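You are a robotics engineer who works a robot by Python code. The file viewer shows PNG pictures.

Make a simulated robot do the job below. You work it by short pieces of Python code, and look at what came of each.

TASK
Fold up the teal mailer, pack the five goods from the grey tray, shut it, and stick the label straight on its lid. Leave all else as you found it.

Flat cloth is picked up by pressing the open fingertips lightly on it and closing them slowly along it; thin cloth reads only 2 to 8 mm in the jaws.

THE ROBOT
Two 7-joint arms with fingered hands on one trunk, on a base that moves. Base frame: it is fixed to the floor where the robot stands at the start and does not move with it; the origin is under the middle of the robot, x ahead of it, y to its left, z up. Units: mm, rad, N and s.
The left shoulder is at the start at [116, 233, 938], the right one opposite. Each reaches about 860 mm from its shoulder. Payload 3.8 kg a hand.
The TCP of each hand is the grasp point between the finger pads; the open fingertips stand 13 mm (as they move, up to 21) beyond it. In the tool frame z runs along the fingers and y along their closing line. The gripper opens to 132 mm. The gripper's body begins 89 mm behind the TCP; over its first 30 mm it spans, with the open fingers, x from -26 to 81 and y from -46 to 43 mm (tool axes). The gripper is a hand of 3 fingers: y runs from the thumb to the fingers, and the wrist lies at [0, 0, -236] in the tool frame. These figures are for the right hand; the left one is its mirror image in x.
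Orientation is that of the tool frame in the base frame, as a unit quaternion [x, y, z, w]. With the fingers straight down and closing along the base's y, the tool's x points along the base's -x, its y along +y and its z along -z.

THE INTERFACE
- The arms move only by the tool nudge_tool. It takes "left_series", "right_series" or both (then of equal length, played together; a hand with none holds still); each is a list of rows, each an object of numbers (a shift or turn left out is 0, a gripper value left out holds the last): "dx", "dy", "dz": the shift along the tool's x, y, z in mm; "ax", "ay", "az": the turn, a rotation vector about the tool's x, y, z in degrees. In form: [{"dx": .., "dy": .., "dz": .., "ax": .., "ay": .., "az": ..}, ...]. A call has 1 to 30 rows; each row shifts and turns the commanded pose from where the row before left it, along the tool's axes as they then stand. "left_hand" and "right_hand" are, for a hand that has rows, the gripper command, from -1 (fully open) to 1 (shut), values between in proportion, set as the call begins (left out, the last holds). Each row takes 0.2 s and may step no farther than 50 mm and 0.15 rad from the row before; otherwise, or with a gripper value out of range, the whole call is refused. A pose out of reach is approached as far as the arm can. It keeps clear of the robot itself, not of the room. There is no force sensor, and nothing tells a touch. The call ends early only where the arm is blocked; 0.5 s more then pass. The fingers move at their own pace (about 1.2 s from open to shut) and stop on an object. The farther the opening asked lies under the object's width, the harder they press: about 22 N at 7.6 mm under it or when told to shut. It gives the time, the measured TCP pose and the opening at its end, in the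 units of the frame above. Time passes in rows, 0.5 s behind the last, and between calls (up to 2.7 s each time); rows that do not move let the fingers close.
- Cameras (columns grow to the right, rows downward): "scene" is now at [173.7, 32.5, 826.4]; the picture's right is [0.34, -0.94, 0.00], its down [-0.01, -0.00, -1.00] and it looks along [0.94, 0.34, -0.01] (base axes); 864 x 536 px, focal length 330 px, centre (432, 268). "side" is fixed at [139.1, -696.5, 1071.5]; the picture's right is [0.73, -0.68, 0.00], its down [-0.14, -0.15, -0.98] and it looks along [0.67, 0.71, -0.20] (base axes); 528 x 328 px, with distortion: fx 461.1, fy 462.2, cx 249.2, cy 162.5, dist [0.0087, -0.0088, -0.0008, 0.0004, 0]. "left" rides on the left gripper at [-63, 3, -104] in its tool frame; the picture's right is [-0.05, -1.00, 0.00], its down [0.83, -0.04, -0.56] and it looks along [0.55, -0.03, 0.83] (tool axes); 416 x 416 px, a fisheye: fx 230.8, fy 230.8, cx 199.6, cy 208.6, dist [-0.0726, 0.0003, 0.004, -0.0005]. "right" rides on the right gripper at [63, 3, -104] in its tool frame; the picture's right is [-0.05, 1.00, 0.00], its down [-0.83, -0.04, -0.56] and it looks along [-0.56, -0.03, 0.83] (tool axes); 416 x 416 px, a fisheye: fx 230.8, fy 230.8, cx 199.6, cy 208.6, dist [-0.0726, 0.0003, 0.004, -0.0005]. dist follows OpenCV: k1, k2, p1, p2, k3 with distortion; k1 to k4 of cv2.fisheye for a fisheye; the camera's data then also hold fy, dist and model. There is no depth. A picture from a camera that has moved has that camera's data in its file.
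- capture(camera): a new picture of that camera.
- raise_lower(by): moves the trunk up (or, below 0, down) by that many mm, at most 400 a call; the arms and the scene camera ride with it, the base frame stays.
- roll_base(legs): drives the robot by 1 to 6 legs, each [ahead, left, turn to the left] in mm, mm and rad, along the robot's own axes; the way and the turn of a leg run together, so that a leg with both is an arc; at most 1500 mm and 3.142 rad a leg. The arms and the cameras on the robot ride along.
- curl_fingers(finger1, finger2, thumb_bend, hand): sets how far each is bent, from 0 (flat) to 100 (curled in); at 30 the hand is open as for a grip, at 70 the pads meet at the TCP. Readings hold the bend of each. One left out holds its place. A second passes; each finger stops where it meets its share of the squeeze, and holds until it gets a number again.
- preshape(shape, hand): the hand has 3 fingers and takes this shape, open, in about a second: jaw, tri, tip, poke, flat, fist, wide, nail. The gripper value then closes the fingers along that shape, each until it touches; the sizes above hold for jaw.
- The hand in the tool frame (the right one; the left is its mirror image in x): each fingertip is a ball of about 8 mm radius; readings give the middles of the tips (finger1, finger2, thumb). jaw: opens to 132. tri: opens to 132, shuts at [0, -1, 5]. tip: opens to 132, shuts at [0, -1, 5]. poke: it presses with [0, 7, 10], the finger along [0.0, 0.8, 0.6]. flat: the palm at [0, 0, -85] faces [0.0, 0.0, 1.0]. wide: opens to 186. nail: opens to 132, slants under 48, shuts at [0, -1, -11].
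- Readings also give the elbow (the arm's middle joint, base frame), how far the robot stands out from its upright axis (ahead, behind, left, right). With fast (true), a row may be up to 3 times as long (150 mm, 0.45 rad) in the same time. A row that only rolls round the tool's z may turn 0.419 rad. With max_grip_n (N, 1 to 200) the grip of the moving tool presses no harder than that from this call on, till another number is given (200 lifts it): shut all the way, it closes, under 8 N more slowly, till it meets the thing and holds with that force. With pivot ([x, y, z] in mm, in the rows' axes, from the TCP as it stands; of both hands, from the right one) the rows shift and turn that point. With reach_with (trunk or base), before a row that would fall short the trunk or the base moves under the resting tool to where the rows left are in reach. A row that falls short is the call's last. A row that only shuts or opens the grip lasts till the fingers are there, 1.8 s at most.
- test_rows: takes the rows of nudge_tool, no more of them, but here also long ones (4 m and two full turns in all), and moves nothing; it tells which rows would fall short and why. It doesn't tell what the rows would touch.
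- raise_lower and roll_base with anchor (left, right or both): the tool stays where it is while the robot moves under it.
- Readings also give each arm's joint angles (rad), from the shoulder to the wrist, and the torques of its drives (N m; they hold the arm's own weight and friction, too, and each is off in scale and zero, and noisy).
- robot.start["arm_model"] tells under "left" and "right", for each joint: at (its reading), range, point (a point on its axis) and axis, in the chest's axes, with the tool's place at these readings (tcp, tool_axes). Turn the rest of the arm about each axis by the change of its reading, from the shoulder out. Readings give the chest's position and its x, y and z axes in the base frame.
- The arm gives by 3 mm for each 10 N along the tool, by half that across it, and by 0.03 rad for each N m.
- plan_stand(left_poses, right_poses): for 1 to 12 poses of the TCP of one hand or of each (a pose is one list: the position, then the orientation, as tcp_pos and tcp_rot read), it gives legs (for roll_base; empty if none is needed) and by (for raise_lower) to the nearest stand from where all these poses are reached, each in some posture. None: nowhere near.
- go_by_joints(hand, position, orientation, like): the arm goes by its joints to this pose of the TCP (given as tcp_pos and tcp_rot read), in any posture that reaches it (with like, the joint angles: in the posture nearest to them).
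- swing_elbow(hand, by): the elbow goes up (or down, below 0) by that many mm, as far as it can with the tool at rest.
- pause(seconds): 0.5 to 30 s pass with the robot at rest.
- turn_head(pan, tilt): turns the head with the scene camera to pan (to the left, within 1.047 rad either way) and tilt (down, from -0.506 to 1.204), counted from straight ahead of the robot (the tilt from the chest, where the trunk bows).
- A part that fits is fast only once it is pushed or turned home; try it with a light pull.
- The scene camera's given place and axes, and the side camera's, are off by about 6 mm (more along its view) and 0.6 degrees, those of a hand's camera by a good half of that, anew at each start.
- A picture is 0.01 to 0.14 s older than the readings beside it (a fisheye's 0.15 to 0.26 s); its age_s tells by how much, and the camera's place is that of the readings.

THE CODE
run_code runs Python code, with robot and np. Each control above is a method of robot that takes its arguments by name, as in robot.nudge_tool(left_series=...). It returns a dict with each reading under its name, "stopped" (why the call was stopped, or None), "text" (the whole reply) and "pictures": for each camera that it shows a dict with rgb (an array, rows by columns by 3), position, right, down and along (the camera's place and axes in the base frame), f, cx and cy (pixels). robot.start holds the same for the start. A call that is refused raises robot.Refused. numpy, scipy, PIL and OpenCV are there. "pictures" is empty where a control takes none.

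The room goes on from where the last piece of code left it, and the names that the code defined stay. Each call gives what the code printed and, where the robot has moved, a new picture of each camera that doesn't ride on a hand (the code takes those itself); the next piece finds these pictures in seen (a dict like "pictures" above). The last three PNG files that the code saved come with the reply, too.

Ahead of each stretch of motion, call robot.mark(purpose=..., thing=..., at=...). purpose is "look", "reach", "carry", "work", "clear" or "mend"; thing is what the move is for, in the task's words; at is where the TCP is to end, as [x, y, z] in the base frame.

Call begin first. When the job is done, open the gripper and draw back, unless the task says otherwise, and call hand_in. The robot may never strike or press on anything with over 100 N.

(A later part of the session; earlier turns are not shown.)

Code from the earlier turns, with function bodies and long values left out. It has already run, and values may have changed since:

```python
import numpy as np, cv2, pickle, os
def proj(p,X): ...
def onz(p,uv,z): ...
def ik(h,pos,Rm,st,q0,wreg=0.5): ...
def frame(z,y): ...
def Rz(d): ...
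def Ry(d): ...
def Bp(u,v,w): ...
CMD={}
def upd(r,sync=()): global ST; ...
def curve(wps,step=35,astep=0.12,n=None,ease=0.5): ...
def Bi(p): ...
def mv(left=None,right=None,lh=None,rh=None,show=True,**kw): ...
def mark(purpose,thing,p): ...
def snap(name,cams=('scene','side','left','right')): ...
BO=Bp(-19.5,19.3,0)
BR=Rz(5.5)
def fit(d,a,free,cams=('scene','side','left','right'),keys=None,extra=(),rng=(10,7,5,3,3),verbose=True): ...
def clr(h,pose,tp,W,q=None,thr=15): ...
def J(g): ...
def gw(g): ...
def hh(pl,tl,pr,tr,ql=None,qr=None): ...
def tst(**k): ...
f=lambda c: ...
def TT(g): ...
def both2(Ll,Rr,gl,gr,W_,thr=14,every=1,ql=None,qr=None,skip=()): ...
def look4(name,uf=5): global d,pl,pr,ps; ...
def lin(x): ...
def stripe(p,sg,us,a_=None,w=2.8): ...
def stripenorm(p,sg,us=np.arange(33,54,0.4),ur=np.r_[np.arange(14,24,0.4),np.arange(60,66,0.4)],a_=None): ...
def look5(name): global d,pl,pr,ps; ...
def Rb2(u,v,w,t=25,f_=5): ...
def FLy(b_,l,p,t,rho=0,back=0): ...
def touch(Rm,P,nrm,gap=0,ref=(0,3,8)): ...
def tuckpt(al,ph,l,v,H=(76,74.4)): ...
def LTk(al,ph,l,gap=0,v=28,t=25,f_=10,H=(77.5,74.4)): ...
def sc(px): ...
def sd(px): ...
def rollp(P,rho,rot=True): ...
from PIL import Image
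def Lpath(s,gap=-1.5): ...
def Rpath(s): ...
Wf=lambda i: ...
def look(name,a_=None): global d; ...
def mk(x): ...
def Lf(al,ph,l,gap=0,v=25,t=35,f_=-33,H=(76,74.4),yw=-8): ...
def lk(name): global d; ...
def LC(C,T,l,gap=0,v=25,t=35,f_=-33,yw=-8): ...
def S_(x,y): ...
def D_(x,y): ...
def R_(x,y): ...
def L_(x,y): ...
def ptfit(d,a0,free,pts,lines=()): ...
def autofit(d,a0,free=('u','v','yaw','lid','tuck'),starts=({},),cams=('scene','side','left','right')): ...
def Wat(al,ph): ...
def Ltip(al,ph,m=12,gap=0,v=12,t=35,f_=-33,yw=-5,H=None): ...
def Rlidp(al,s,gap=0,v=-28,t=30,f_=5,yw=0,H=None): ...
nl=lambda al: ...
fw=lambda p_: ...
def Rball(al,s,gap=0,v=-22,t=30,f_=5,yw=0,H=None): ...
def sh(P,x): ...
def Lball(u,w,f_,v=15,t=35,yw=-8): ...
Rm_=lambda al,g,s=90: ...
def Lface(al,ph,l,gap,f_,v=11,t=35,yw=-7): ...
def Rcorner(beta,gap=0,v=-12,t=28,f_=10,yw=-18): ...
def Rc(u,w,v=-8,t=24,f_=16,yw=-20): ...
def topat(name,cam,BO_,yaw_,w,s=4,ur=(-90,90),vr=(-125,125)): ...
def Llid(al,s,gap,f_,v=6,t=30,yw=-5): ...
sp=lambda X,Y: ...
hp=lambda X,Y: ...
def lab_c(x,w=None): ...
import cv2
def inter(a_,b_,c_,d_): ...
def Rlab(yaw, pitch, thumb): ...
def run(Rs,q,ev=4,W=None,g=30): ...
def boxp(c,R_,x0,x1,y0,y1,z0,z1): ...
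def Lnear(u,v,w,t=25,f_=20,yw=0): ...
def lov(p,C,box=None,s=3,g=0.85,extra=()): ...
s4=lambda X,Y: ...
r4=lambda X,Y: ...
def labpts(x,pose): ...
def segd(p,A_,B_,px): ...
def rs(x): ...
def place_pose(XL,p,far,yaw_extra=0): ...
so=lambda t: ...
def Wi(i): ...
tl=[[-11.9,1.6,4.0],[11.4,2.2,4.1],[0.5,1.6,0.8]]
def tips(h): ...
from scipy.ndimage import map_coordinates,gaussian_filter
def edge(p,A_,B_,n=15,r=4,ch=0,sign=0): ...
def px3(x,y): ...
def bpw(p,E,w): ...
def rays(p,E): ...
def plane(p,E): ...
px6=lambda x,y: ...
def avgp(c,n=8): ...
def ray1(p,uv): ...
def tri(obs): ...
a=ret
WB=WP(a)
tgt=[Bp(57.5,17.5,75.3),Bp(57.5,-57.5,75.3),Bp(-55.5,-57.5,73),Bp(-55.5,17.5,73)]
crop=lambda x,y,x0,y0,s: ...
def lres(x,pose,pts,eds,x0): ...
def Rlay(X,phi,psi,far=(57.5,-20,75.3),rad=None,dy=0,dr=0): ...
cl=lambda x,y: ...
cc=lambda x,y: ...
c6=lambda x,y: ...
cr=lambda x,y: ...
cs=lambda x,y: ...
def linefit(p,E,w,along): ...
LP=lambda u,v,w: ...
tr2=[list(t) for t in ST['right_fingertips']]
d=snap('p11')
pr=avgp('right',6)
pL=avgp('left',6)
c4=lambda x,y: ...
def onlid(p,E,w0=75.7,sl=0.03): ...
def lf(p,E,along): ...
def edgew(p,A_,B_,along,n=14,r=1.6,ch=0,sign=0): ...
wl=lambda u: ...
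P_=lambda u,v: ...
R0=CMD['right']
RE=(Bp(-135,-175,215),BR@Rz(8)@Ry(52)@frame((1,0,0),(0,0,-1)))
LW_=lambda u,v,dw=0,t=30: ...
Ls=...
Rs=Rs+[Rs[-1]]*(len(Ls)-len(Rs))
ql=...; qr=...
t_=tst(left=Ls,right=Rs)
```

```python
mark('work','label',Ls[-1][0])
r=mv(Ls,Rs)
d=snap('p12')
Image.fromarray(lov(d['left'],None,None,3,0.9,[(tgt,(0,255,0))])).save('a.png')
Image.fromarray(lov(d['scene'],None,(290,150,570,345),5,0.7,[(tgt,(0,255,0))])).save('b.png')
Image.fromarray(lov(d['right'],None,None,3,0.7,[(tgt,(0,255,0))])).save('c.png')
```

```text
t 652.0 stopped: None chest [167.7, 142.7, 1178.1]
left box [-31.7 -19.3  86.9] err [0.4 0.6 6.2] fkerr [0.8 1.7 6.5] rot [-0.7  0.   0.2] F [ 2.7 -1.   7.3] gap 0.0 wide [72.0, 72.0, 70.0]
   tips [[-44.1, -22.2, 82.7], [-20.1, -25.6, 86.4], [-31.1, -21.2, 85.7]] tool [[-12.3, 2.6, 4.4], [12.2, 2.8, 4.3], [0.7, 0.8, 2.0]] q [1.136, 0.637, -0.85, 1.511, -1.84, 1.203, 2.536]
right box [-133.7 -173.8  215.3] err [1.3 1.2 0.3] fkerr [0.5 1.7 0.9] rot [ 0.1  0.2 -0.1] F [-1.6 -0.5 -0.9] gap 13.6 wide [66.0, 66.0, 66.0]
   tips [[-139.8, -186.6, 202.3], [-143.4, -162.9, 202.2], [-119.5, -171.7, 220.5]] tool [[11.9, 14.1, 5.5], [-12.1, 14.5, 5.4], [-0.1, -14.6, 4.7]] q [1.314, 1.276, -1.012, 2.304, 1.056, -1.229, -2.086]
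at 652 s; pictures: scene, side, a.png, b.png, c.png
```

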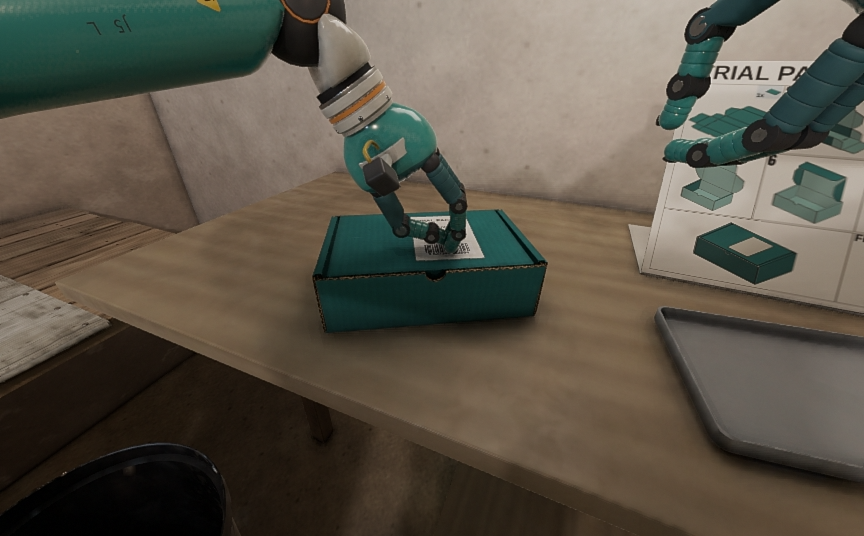

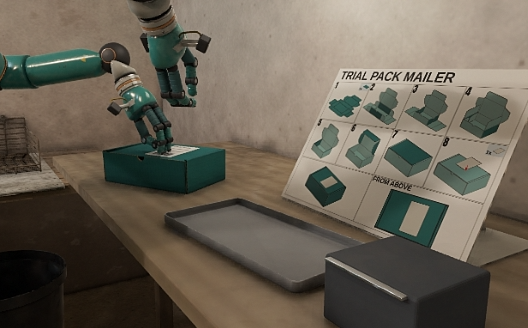

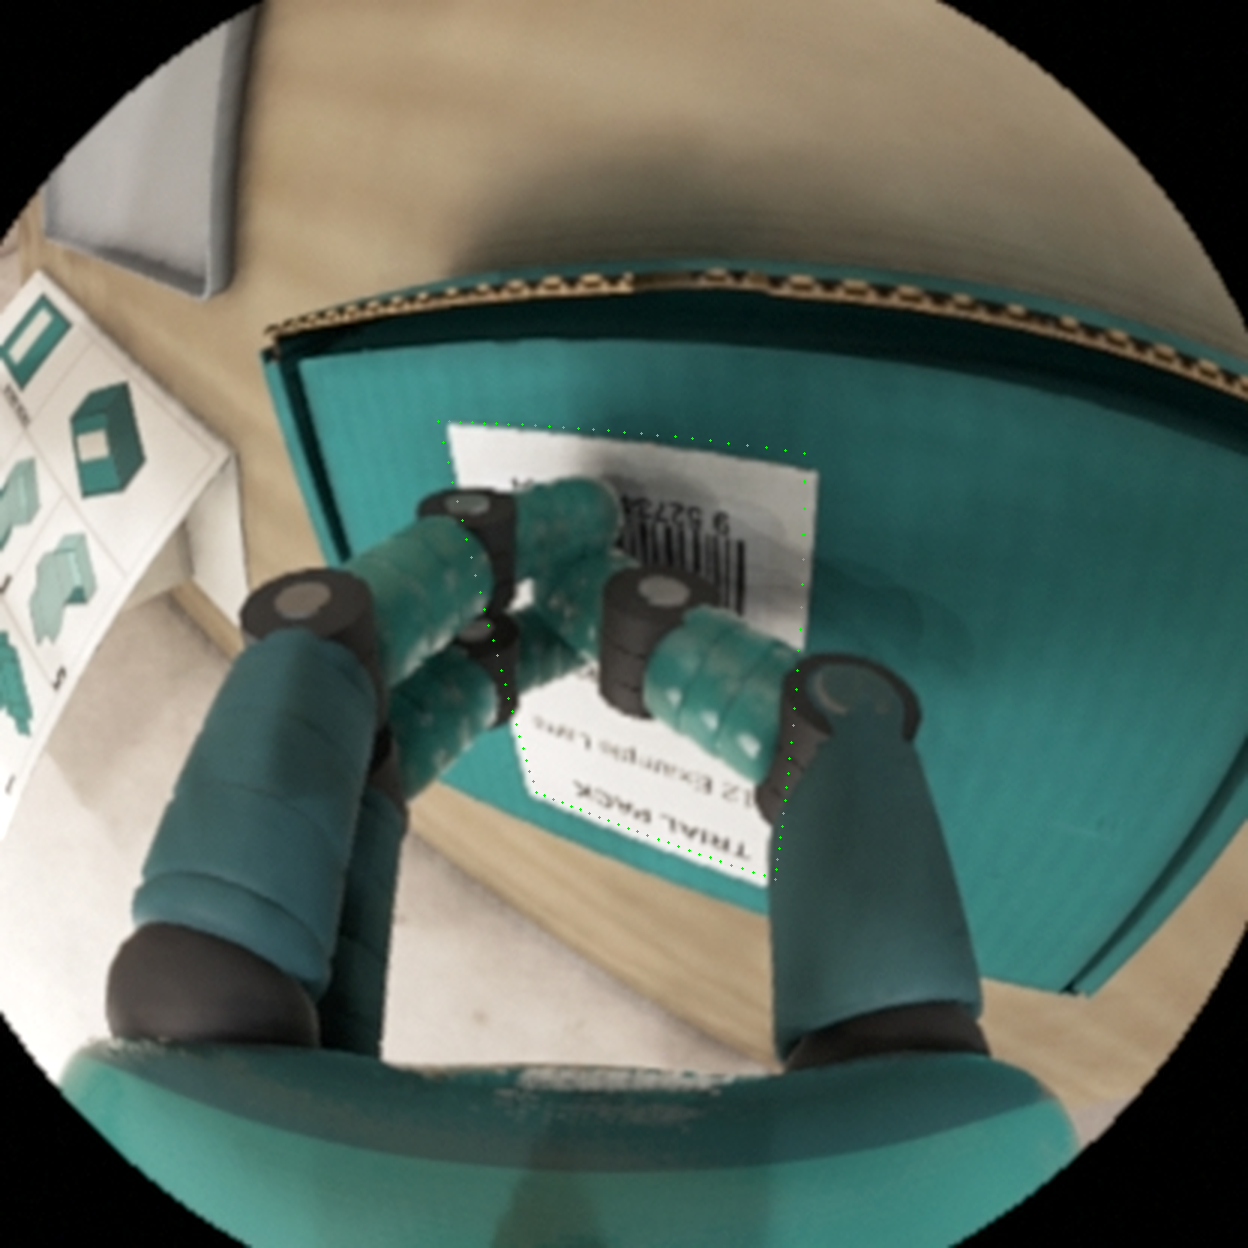

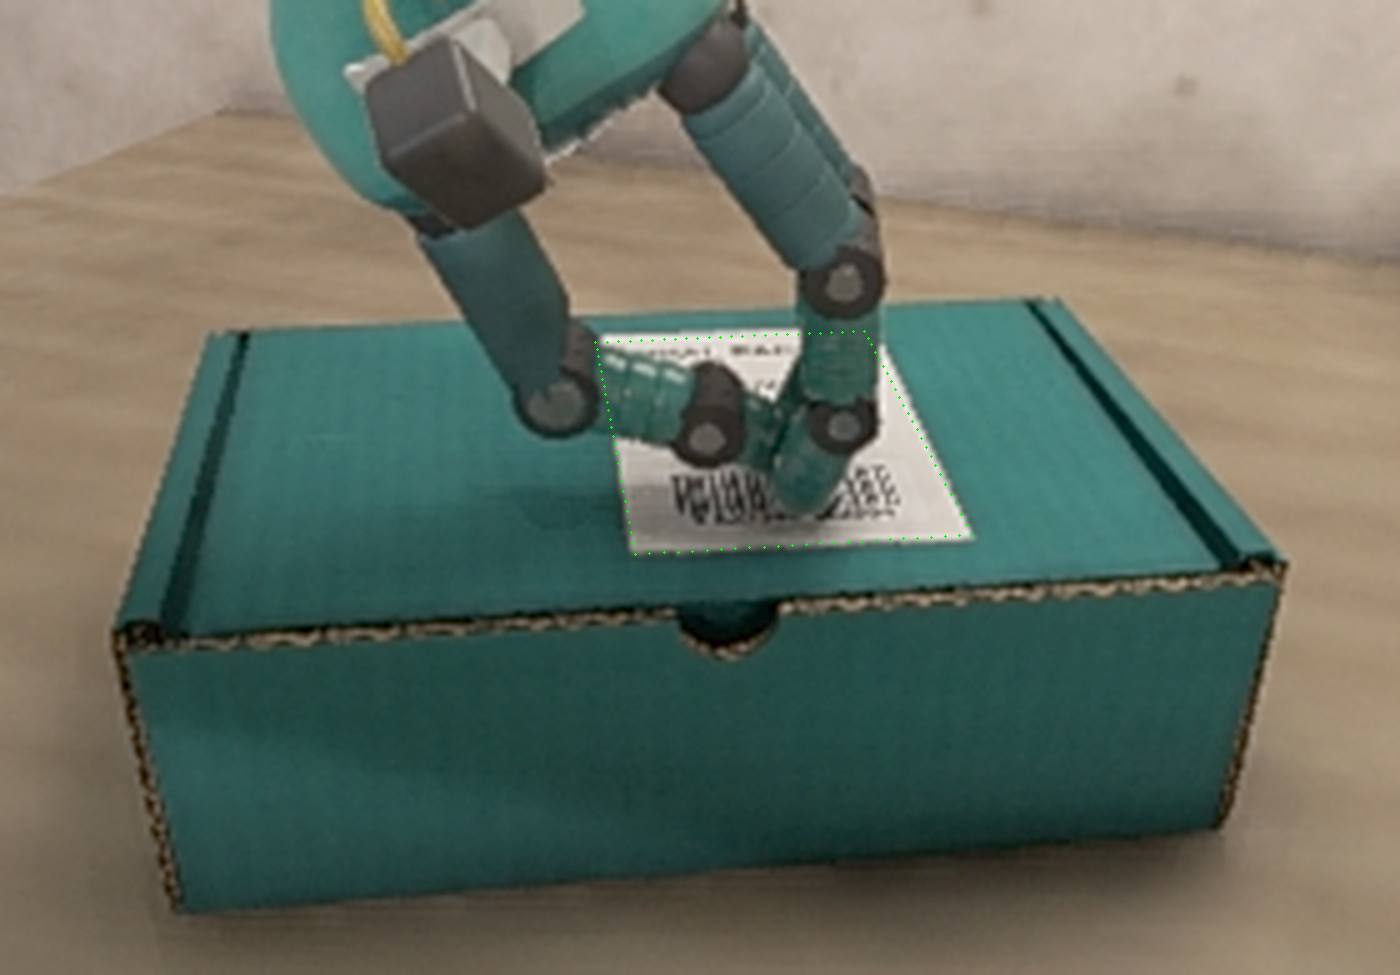

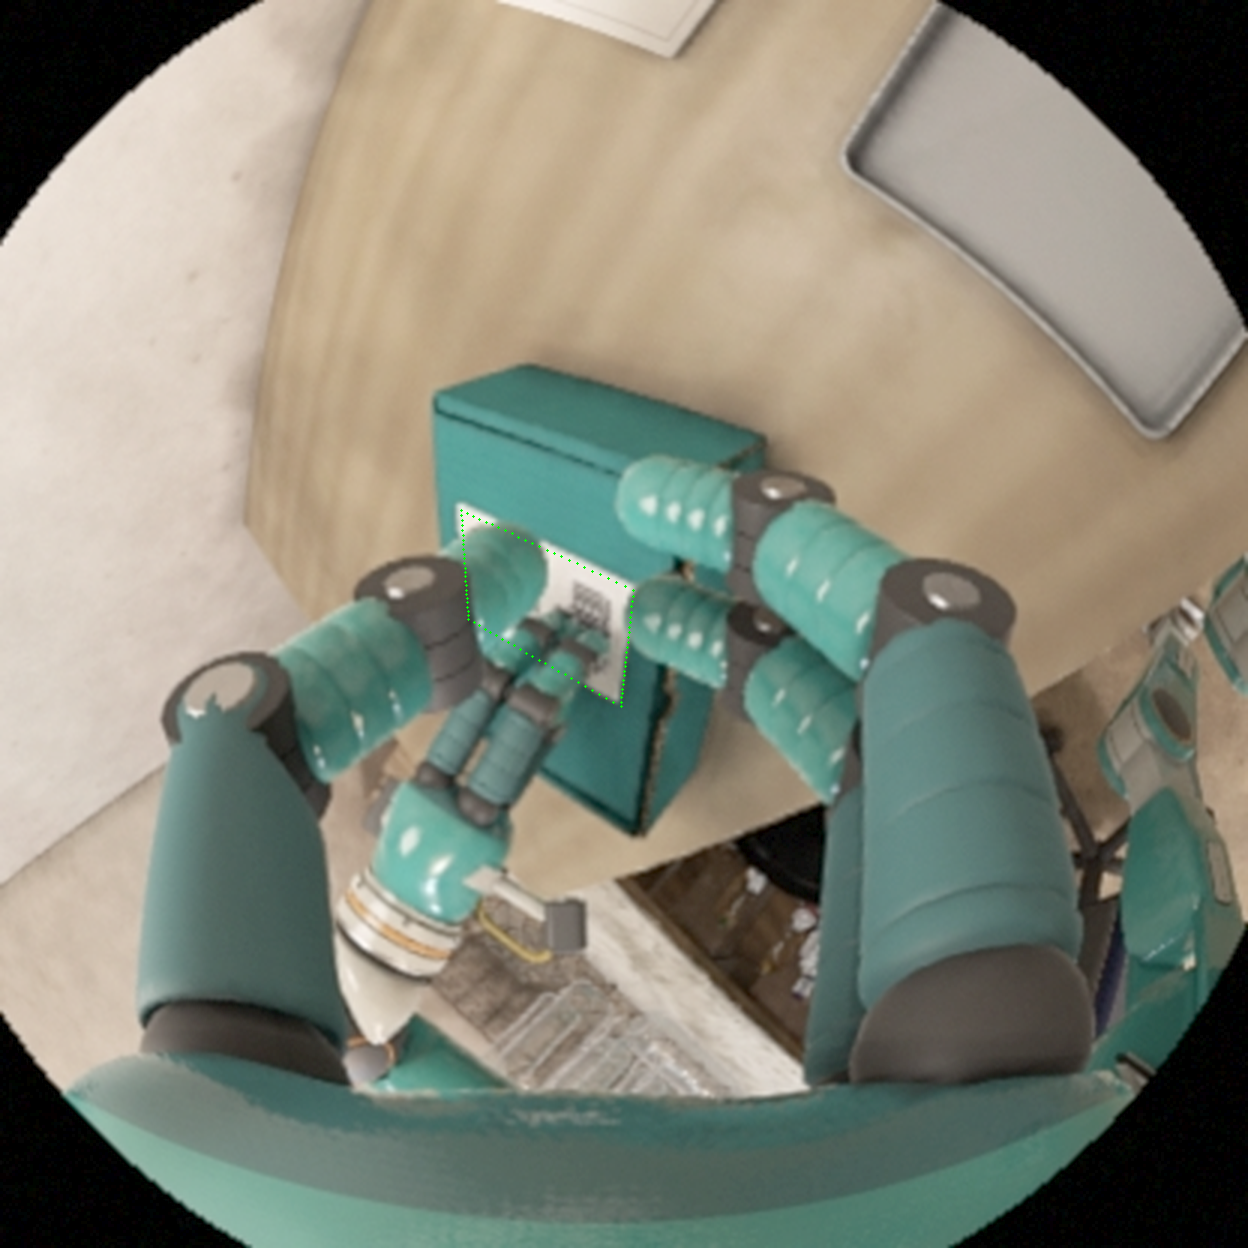

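```python
uv=[(-45,-30),(-45,-41),(-44,-49),(-36,-51),(-22,-51),(-7,-51),(8,-51.5),(23,-52),(37,-52),(47,-50),(49,-41),(49,-28),(49,-14),(49,-1),(47,6),(37,7),(23,7),(8,7.5),(-7,7.5),(-22,8),(-35,8),(-44,8),(-46,8)]
Ls=[LW_(u,v,-0.3) for u,v in uv]
ql=np.array(ST['left_joint angles']);qr=np.array(ST['right_joint angles'])
for i,A_ in enumerate(Ls):
    ql,e=ik('left',*A_,ST,ql,0.5)
    if i%3==0 or e>1: print(Bi(A_[0]).round(0),ql[4:],round(e,1),f(clr('left',A_,tl,WB,ql,6)),hh(A_,tl,CMD['right'],TT(13),ql,qr)[0])
t_=tst(left=Ls);print(t_);assert 'every row' in t_
mark('work','label',Ls[-1][0])
r=mv(Ls)
d=snap('p13')
Image.fromarray(lov(d['left'],None,None,3,0.9,[(tgt,(0,255,0))])).save('a.png')
Image.fromarray(lov(d['scene'],None,(290,150,570,345),5,0.7,[(tgt,(0,255,0))])).save('b.png')
```

```text
[-33. -28.  80.] [-1.86  1.2   2.54] 0.0 {'lid': (-1.5, 'f1.14')} 145.4
[-24. -49.  81.] [-1.86  1.19  2.52] 0.0 {'lid': (-1.6, 'f1.14')} 136.1
[ 20. -50.  82.] [-1.79  1.19  2.35] 0.0 {'lid': (-2.4, 'f1.14')} 161.1
[ 59. -48.  84.] [-1.74  1.2   2.17] 0.0 {'b': (0.1, 'f2.14'), 'lid': (-3.0, 'f1.14')} 188.9
[ 61. -12.  84.] [-1.73  1.22  2.17] 0.0 {'b': (-0.6, 'f2.14'), 'lid': (-3.1, 'f1.14')} 211.3
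[49.  9. 84.] [-1.73  1.22  2.21] 0.0 {'lid': (-2.8, 'f1.14')} 217.7
[ 5.  9. 82.] [-1.78  1.22  2.38] 0.0 {'lid': (-2.1, 'f1.14')} 194.2
[-32.  10.  80.] [-1.83  1.21  2.5 ] 0.0 {'lid': (-1.5, 'f1.14')} 175.5
every row is in reach
t 659.4 stopped: None chest [167.4, 142.7, 1178.3]
left box [-30.9  11.8  86.1] err [3.3 2.2 5.8] fkerr [2.  2.  6.5] rot [-0.6 -0.3  0.2] F [ 4.  -0.6  9.2] gap 0.0 wide [72.0, 72.0, 70.0]
   tips [[-43.2, 8.9, 81.9], [-19.2, 5.5, 85.6], [-30.2, 10.0, 84.9]] tool [[-12.3, 2.6, 4.4], [12.2, 2.8, 4.3], [0.7, 0.8, 2.0]] q [1.08, 0.7, -0.808, 1.574, -1.829, 1.218, 2.506]
right box [-133.7 -173.7  215.2] err [1.3 1.3 0.2] fkerr [1.1 2.6 1.7] rot [ 0.1  0.2 -0.1] F [-1.6 -0.3 -1.2] gap 13.6 wide [66.0, 66.0, 66.0]
   tips [[-139.7, -186.5, 202.2], [-143.4, -162.8, 202.1], [-119.4, -171.6, 220.4]] tool [[11.9, 14.1, 5.5], [-12.1, 14.5, 5.4], [-0.1, -14.6, 4.7]] q [1.314, 1.274, -1.012, 2.302, 1.056, -1.227, -2.084]
at 660 s; pictures: scene, side, a.png, b.png
```

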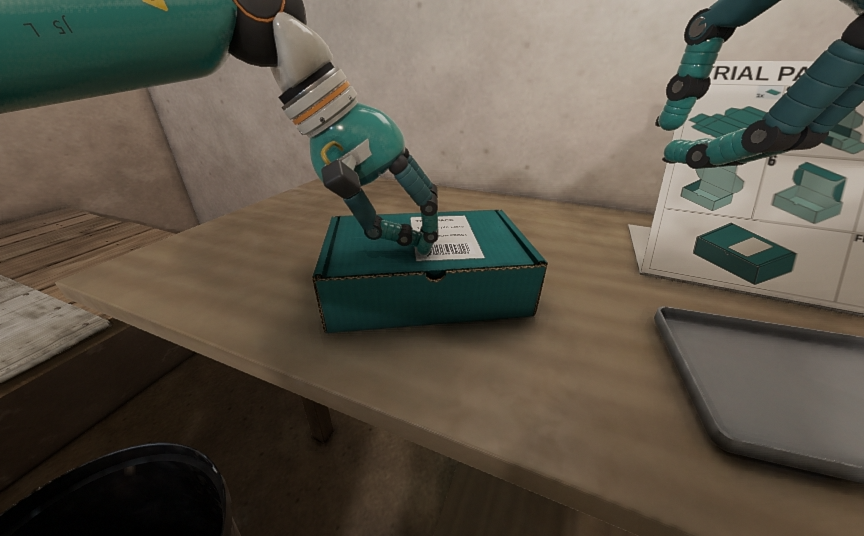

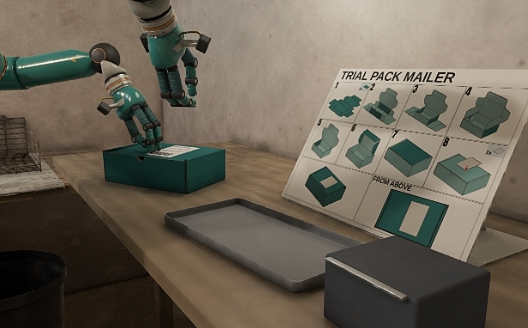

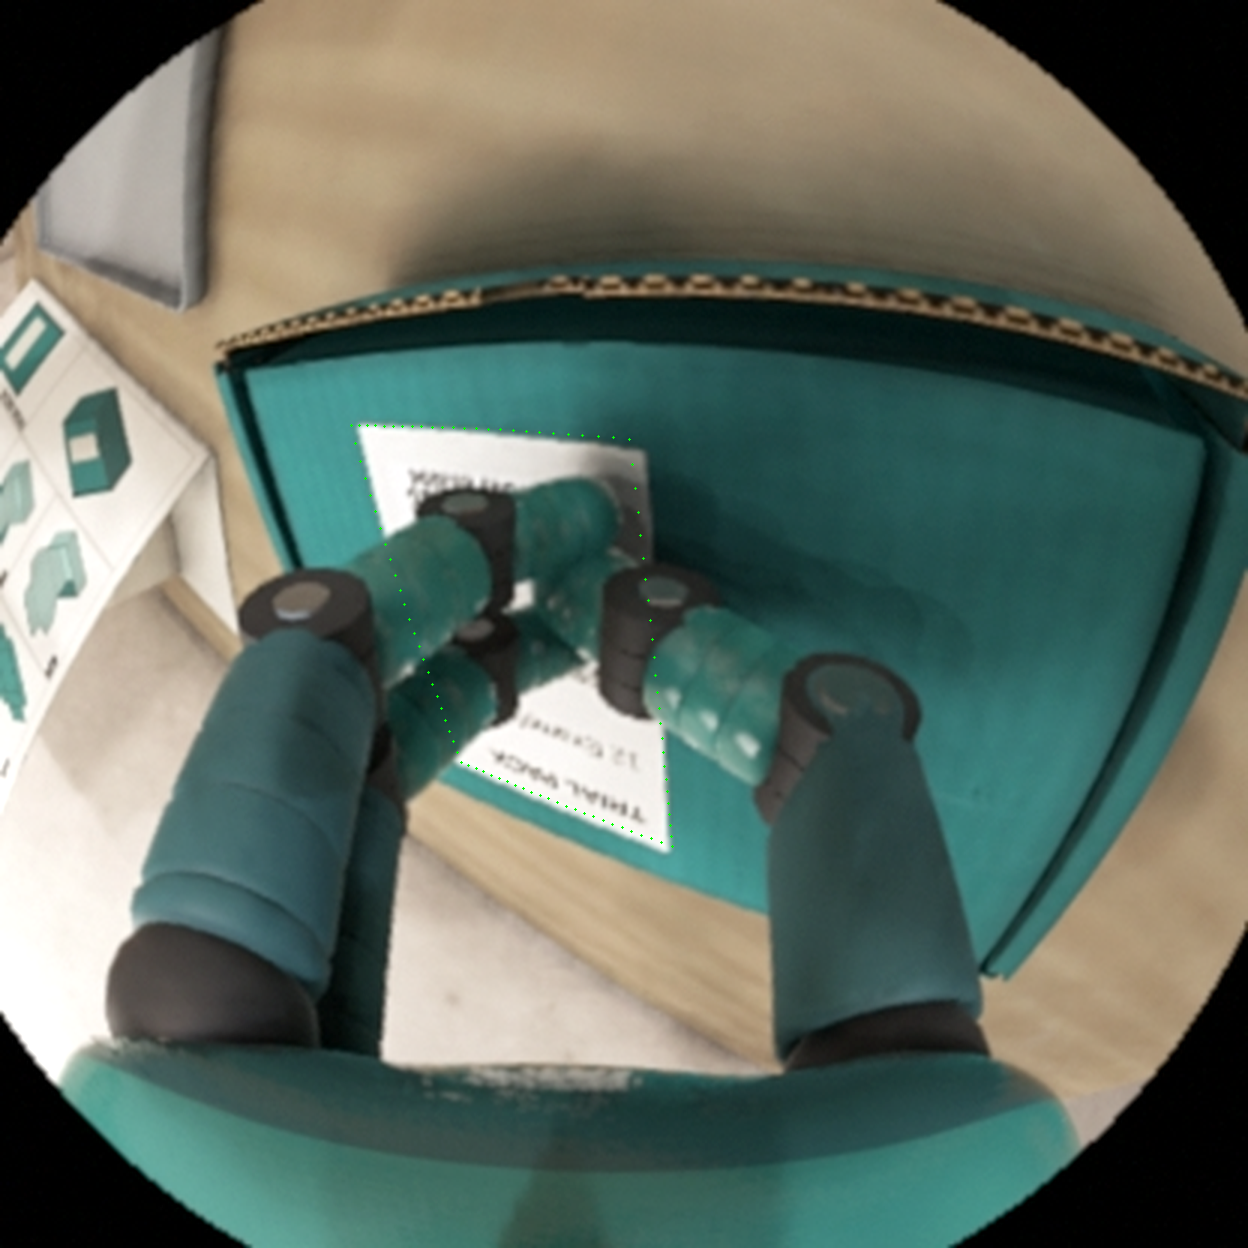

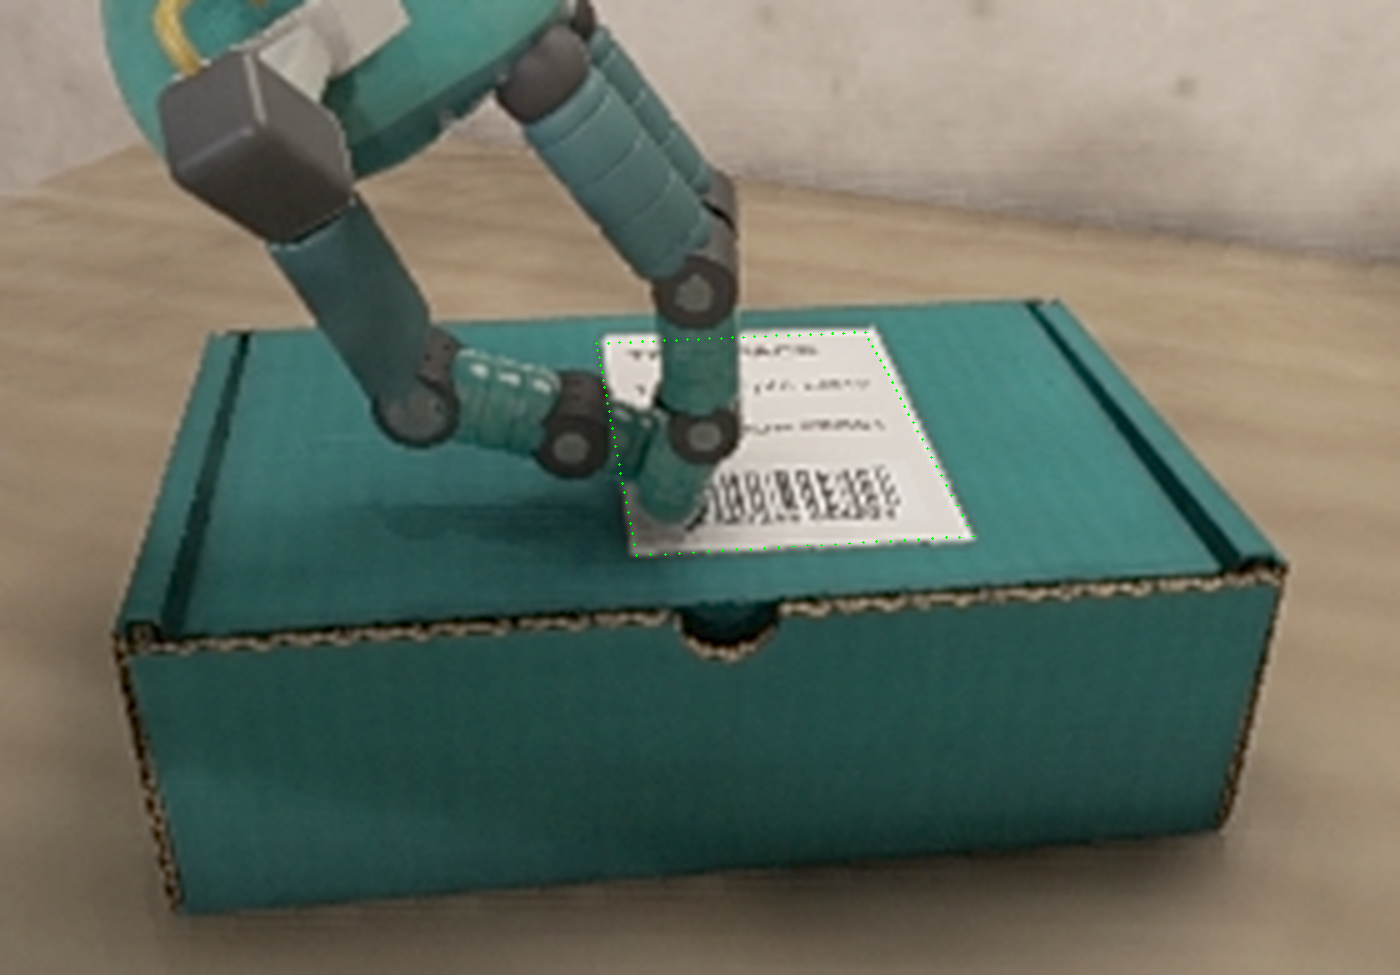

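```python
L0=CMD['left']
L1=sh(L0,[0,28,70])
Ls=curve([L0,sh(L0,[1,2,18]),L1],n=4)
t_=tst(left=Ls);print(t_);assert 'every row' in t_
mark('clear','label',L1[0])
r=mv(Ls)
d=snap('p14');pL=avgp('left',6);pc=avgp('scene',6);ps=avgp('side',6)
Image.fromarray(lov(pL,None,None,3,0.7)).save('a.png')
Image.fromarray(lov(pc,None,(290,170,570,345),5,0.7)).save('b.png')
Image.fromarray(lov(ps,None,(95,125,240,205),9,0.7)).save('c.png')
```

```text
every row is in reach
t 663.4 stopped: None chest [167.8, 142.6, 1178.2]
left box [-34.8  40.1 151.9] err [-0.7  2.6  1.6] fkerr [0.1 3.2 1.9] rot [ 0.1 -0.  -0. ] F [0.2 0.4 0.3] gap 0.0 wide [72.0, 72.0, 71.0]
   tips [[-46.5, 36.9, 147.8], [-23.8, 33.3, 150.4], [-34.2, 38.3, 150.7]] tool [[-11.6, 2.9, 4.6], [11.5, 3.0, 5.3], [0.7, 0.8, 2.0]] q [1.134, 0.805, -0.733, 1.672, -1.728, 1.332, 2.548]
right box [-133.5 -173.8  215.6] err [1.5 1.2 0.6] fkerr [0.7 1.6 1.3] rot [ 0.2  0.2 -0.1] F [-1.7 -0.3 -1.1] gap 13.6 wide [66.0, 66.0, 66.0]
   tips [[-139.6, -186.6, 202.6], [-143.3, -162.9, 202.5], [-119.3, -171.8, 220.9]] tool [[11.9, 14.1, 5.5], [-12.1, 14.5, 5.4], [-0.1, -14.6, 4.7]] q [1.314, 1.276, -1.012, 2.304, 1.056, -1.229, -2.084]
at 666 s; pictures: scene, side, a.png, b.png, c.png
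```

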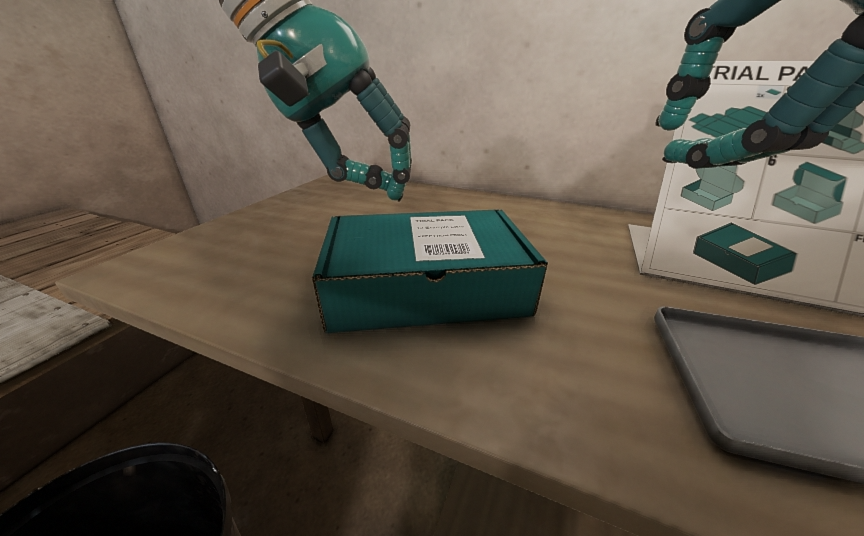

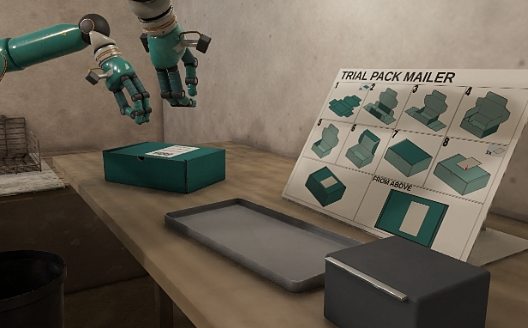

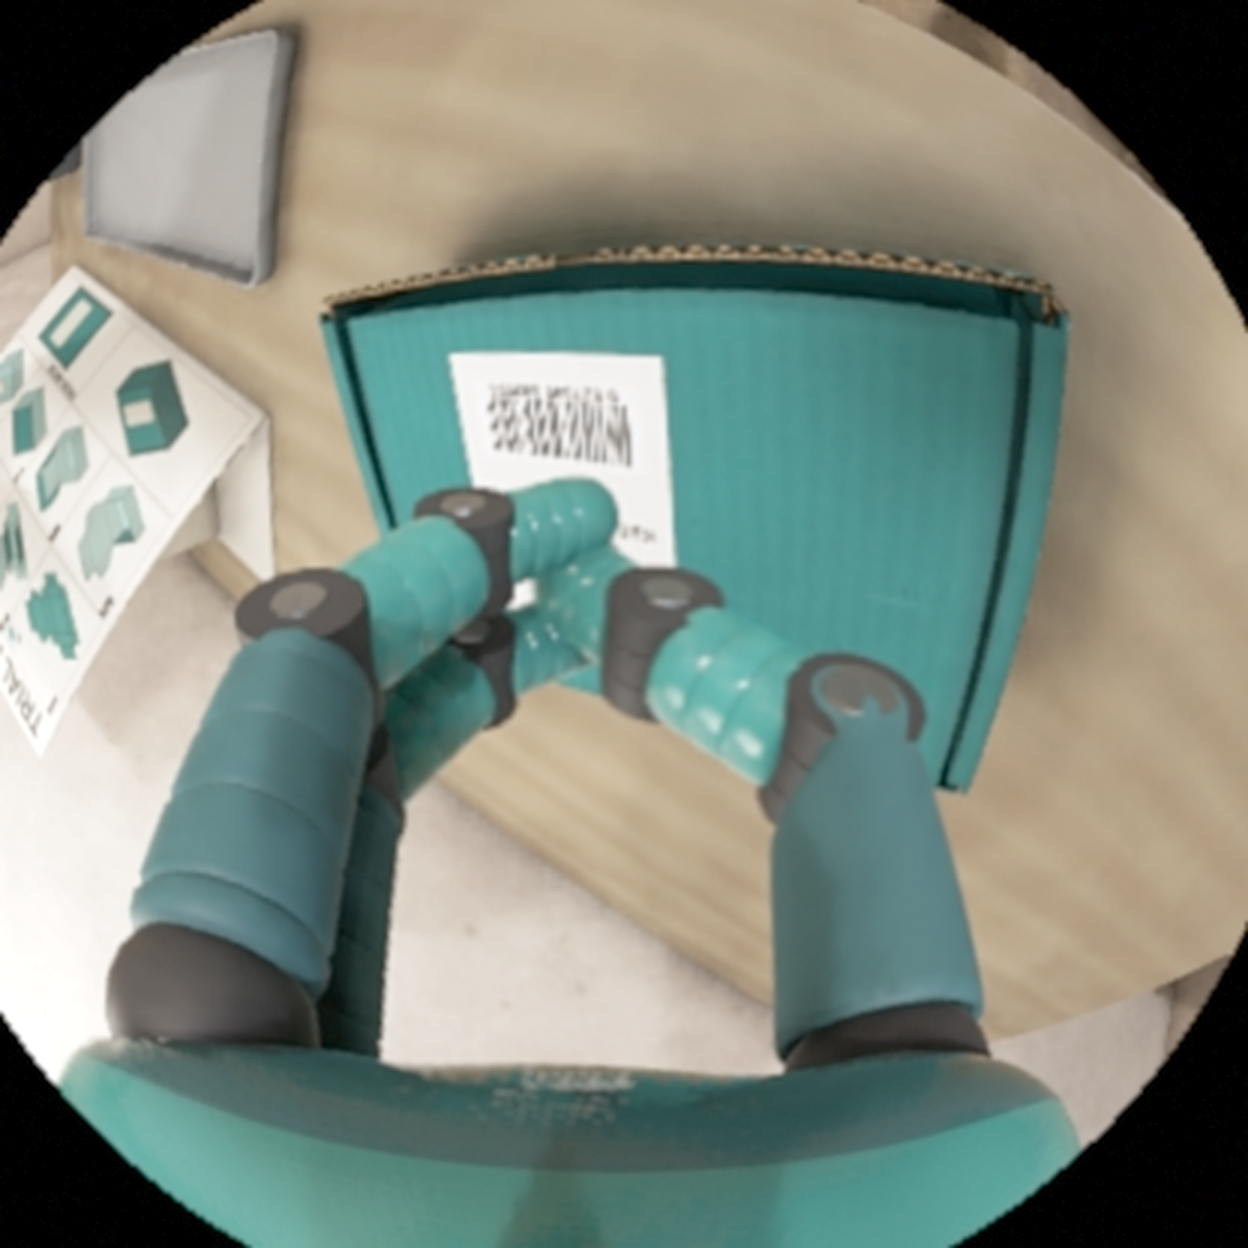

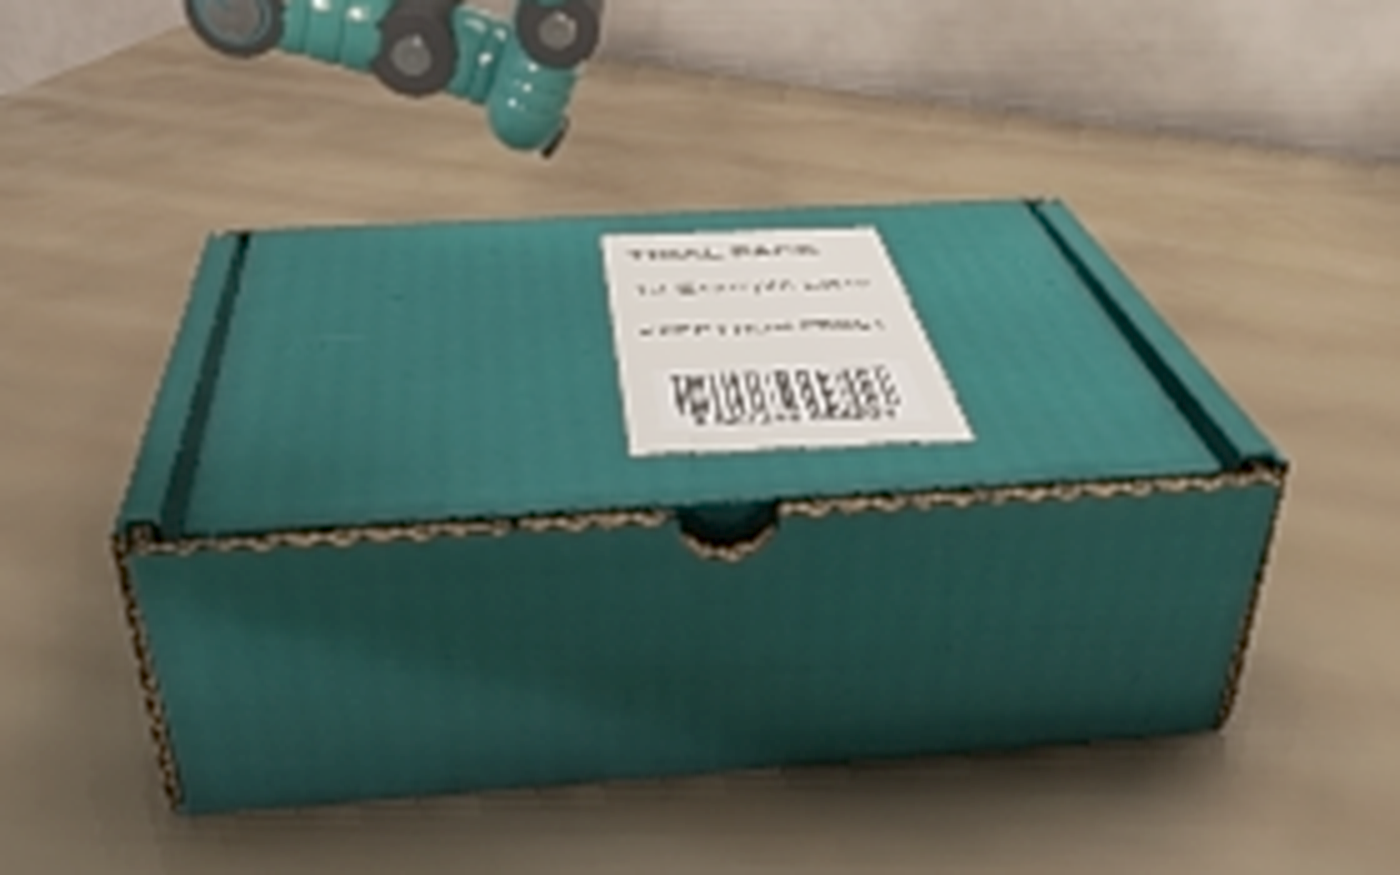

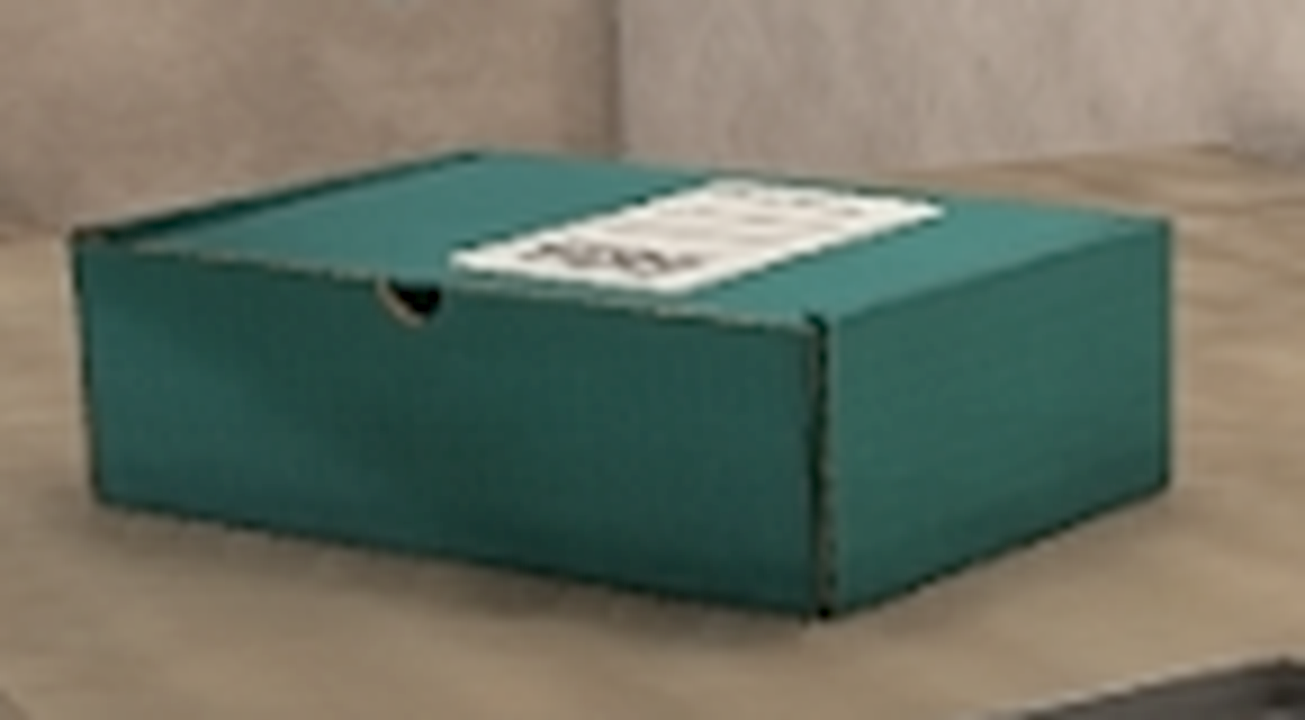

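```python
L0=CMD['left'];R0=CMD['right']
L2=sh(L0,[-35,130,95]);R2=sh(R0,[0,-45,10])
Ls=curve([L0,sh(L0,[-8,45,50]),L2],n=7);Rs=curve([R0,R2],n=7)
both2(Ls,Rs,lambda i:min(120,40+40*i),120,WB,thr=40,every=2)
t_=tst(left=Ls,right=Rs);print(t_);assert 'every row' in t_
mark('clear','teal mailer',L2[0])
r=mv(Ls,Rs,gw(130),gw(130),max_grip_n=200)
d=snap('p15');pL=avgp('left',6);pr=avgp('right',6);pc=avgp('scene',8);ps=avgp('side',6)
a3=fit(d,dict(a),['u','v','yaw','lid'],('scene','side','left','right'))
# top view of the lid from the scene and left cameras
def topv(p):
    U,V=np.meshgrid(np.arange(95,-100,-0.25),np.arange(135,-135,-0.25),indexing='ij');W_=75.7-(75-U)*0.03
    X=BO+np.stack([U,V,W_],-1).reshape(-1,3)@BR.T;q=np.array(proj(p,X)).reshape(U.shape+(2,)).astype(np.float32)
    im=cv2.remap(p['rgb'].astype(np.uint8),q[...,0],q[...,1],cv2.INTER_CUBIC);return np.clip(255*(im/230)**0.75,0,255).astype(np.uint8)
Image.fromarray(np.vstack([topv(pc),topv(pL)])).save('a.png')
Image.fromarray(np.hstack([lov(pL,None,None,2,0.8),lov(pr,None,None,2,0.8)])).save('b.png')
s0=robot.start['pictures']['side']['rgb'].astype(np.uint8)
Image.fromarray(np.vstack([s0,ps['rgb'].astype(np.uint8)])).resize((1056,1312),Image.LANCZOS).point(lambda x:min(255,int(255*(x/220)**0.75))).save('c.png')
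```

```text
0 [-35.  48. 164.] {} [-1.7   1.35  2.55] 0.0 | [-135. -179.  216.] {} [ 1.06 -1.21 -2.1 ] 0.0 hh 183.1
2 [-42.  83. 201.] {} [-1.62  1.41  2.55] 0.0 | [-135. -193.  219.] {} [ 1.09 -1.18 -2.14] 0.0 hh 194.3
4 [-56. 130. 231.] {} [-1.51  1.45  2.54] 0.0 | [-135. -209.  223.] {} [ 1.13 -1.14 -2.19] 0.0 hh 253.1
6 [-69. 168. 245.] {} [-1.43  1.46  2.51] 0.0 | [-135. -220.  225.] {} [ 1.15 -1.11 -2.23] 0.0 hh 300.7
every row is in reach
t 670.5 stopped: None chest [167.6, 142.7, 1178.3]
left box [-71.3 168.4 243.1] err [-2.2  0.9 -2.2] fkerr [-2.6  1.7 -1.5] rot [-0.1 -0.1 -0. ] F [ 0.4 -0.2 -0.1] gap 129.2 wide [31.0, 31.0, 31.0]
   tips [[-96.9, 106.4, 272.8], [-73.7, 103.4, 275.3], [-57.2, 229.3, 202.3]] tool [[-12.3, 72.1, 5.1], [11.2, 71.5, 5.7], [-0.3, -74.5, 4.4]] q [1.021, 1.185, -0.475, 1.923, -1.422, 1.449, 2.508]
right box [-132.9 -220.2  226.2] err [ 2.1 -0.2  1.2] fkerr [1.2 1.2 1.9] rot [0.2 0.1 0. ] F [-1.5 -0.  -1. ] gap 130.4 wide [31.0, 31.0, 31.0]
   tips [[-184.9, -239.9, 177.3], [-189.0, -215.8, 177.8], [-72.6, -212.0, 268.2]] tool [[12.4, 72.8, 5.2], [-12.0, 73.1, 4.5], [0.1, -73.8, 4.2]] q [1.276, 1.415, -0.977, 2.264, 1.159, -1.119, -2.227]
fit {'u': (1.1, 0.2), 'v': (0.8, 0.3), 'yaw': (0.2, 0.1), 'lid': (92.7, 0.2)} {'scene': 93, 'side': 89, 'left': 68, 'right': 63} med 0.39
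at 670 s; pictures: scene, side, a.png, b.png, c.png
```

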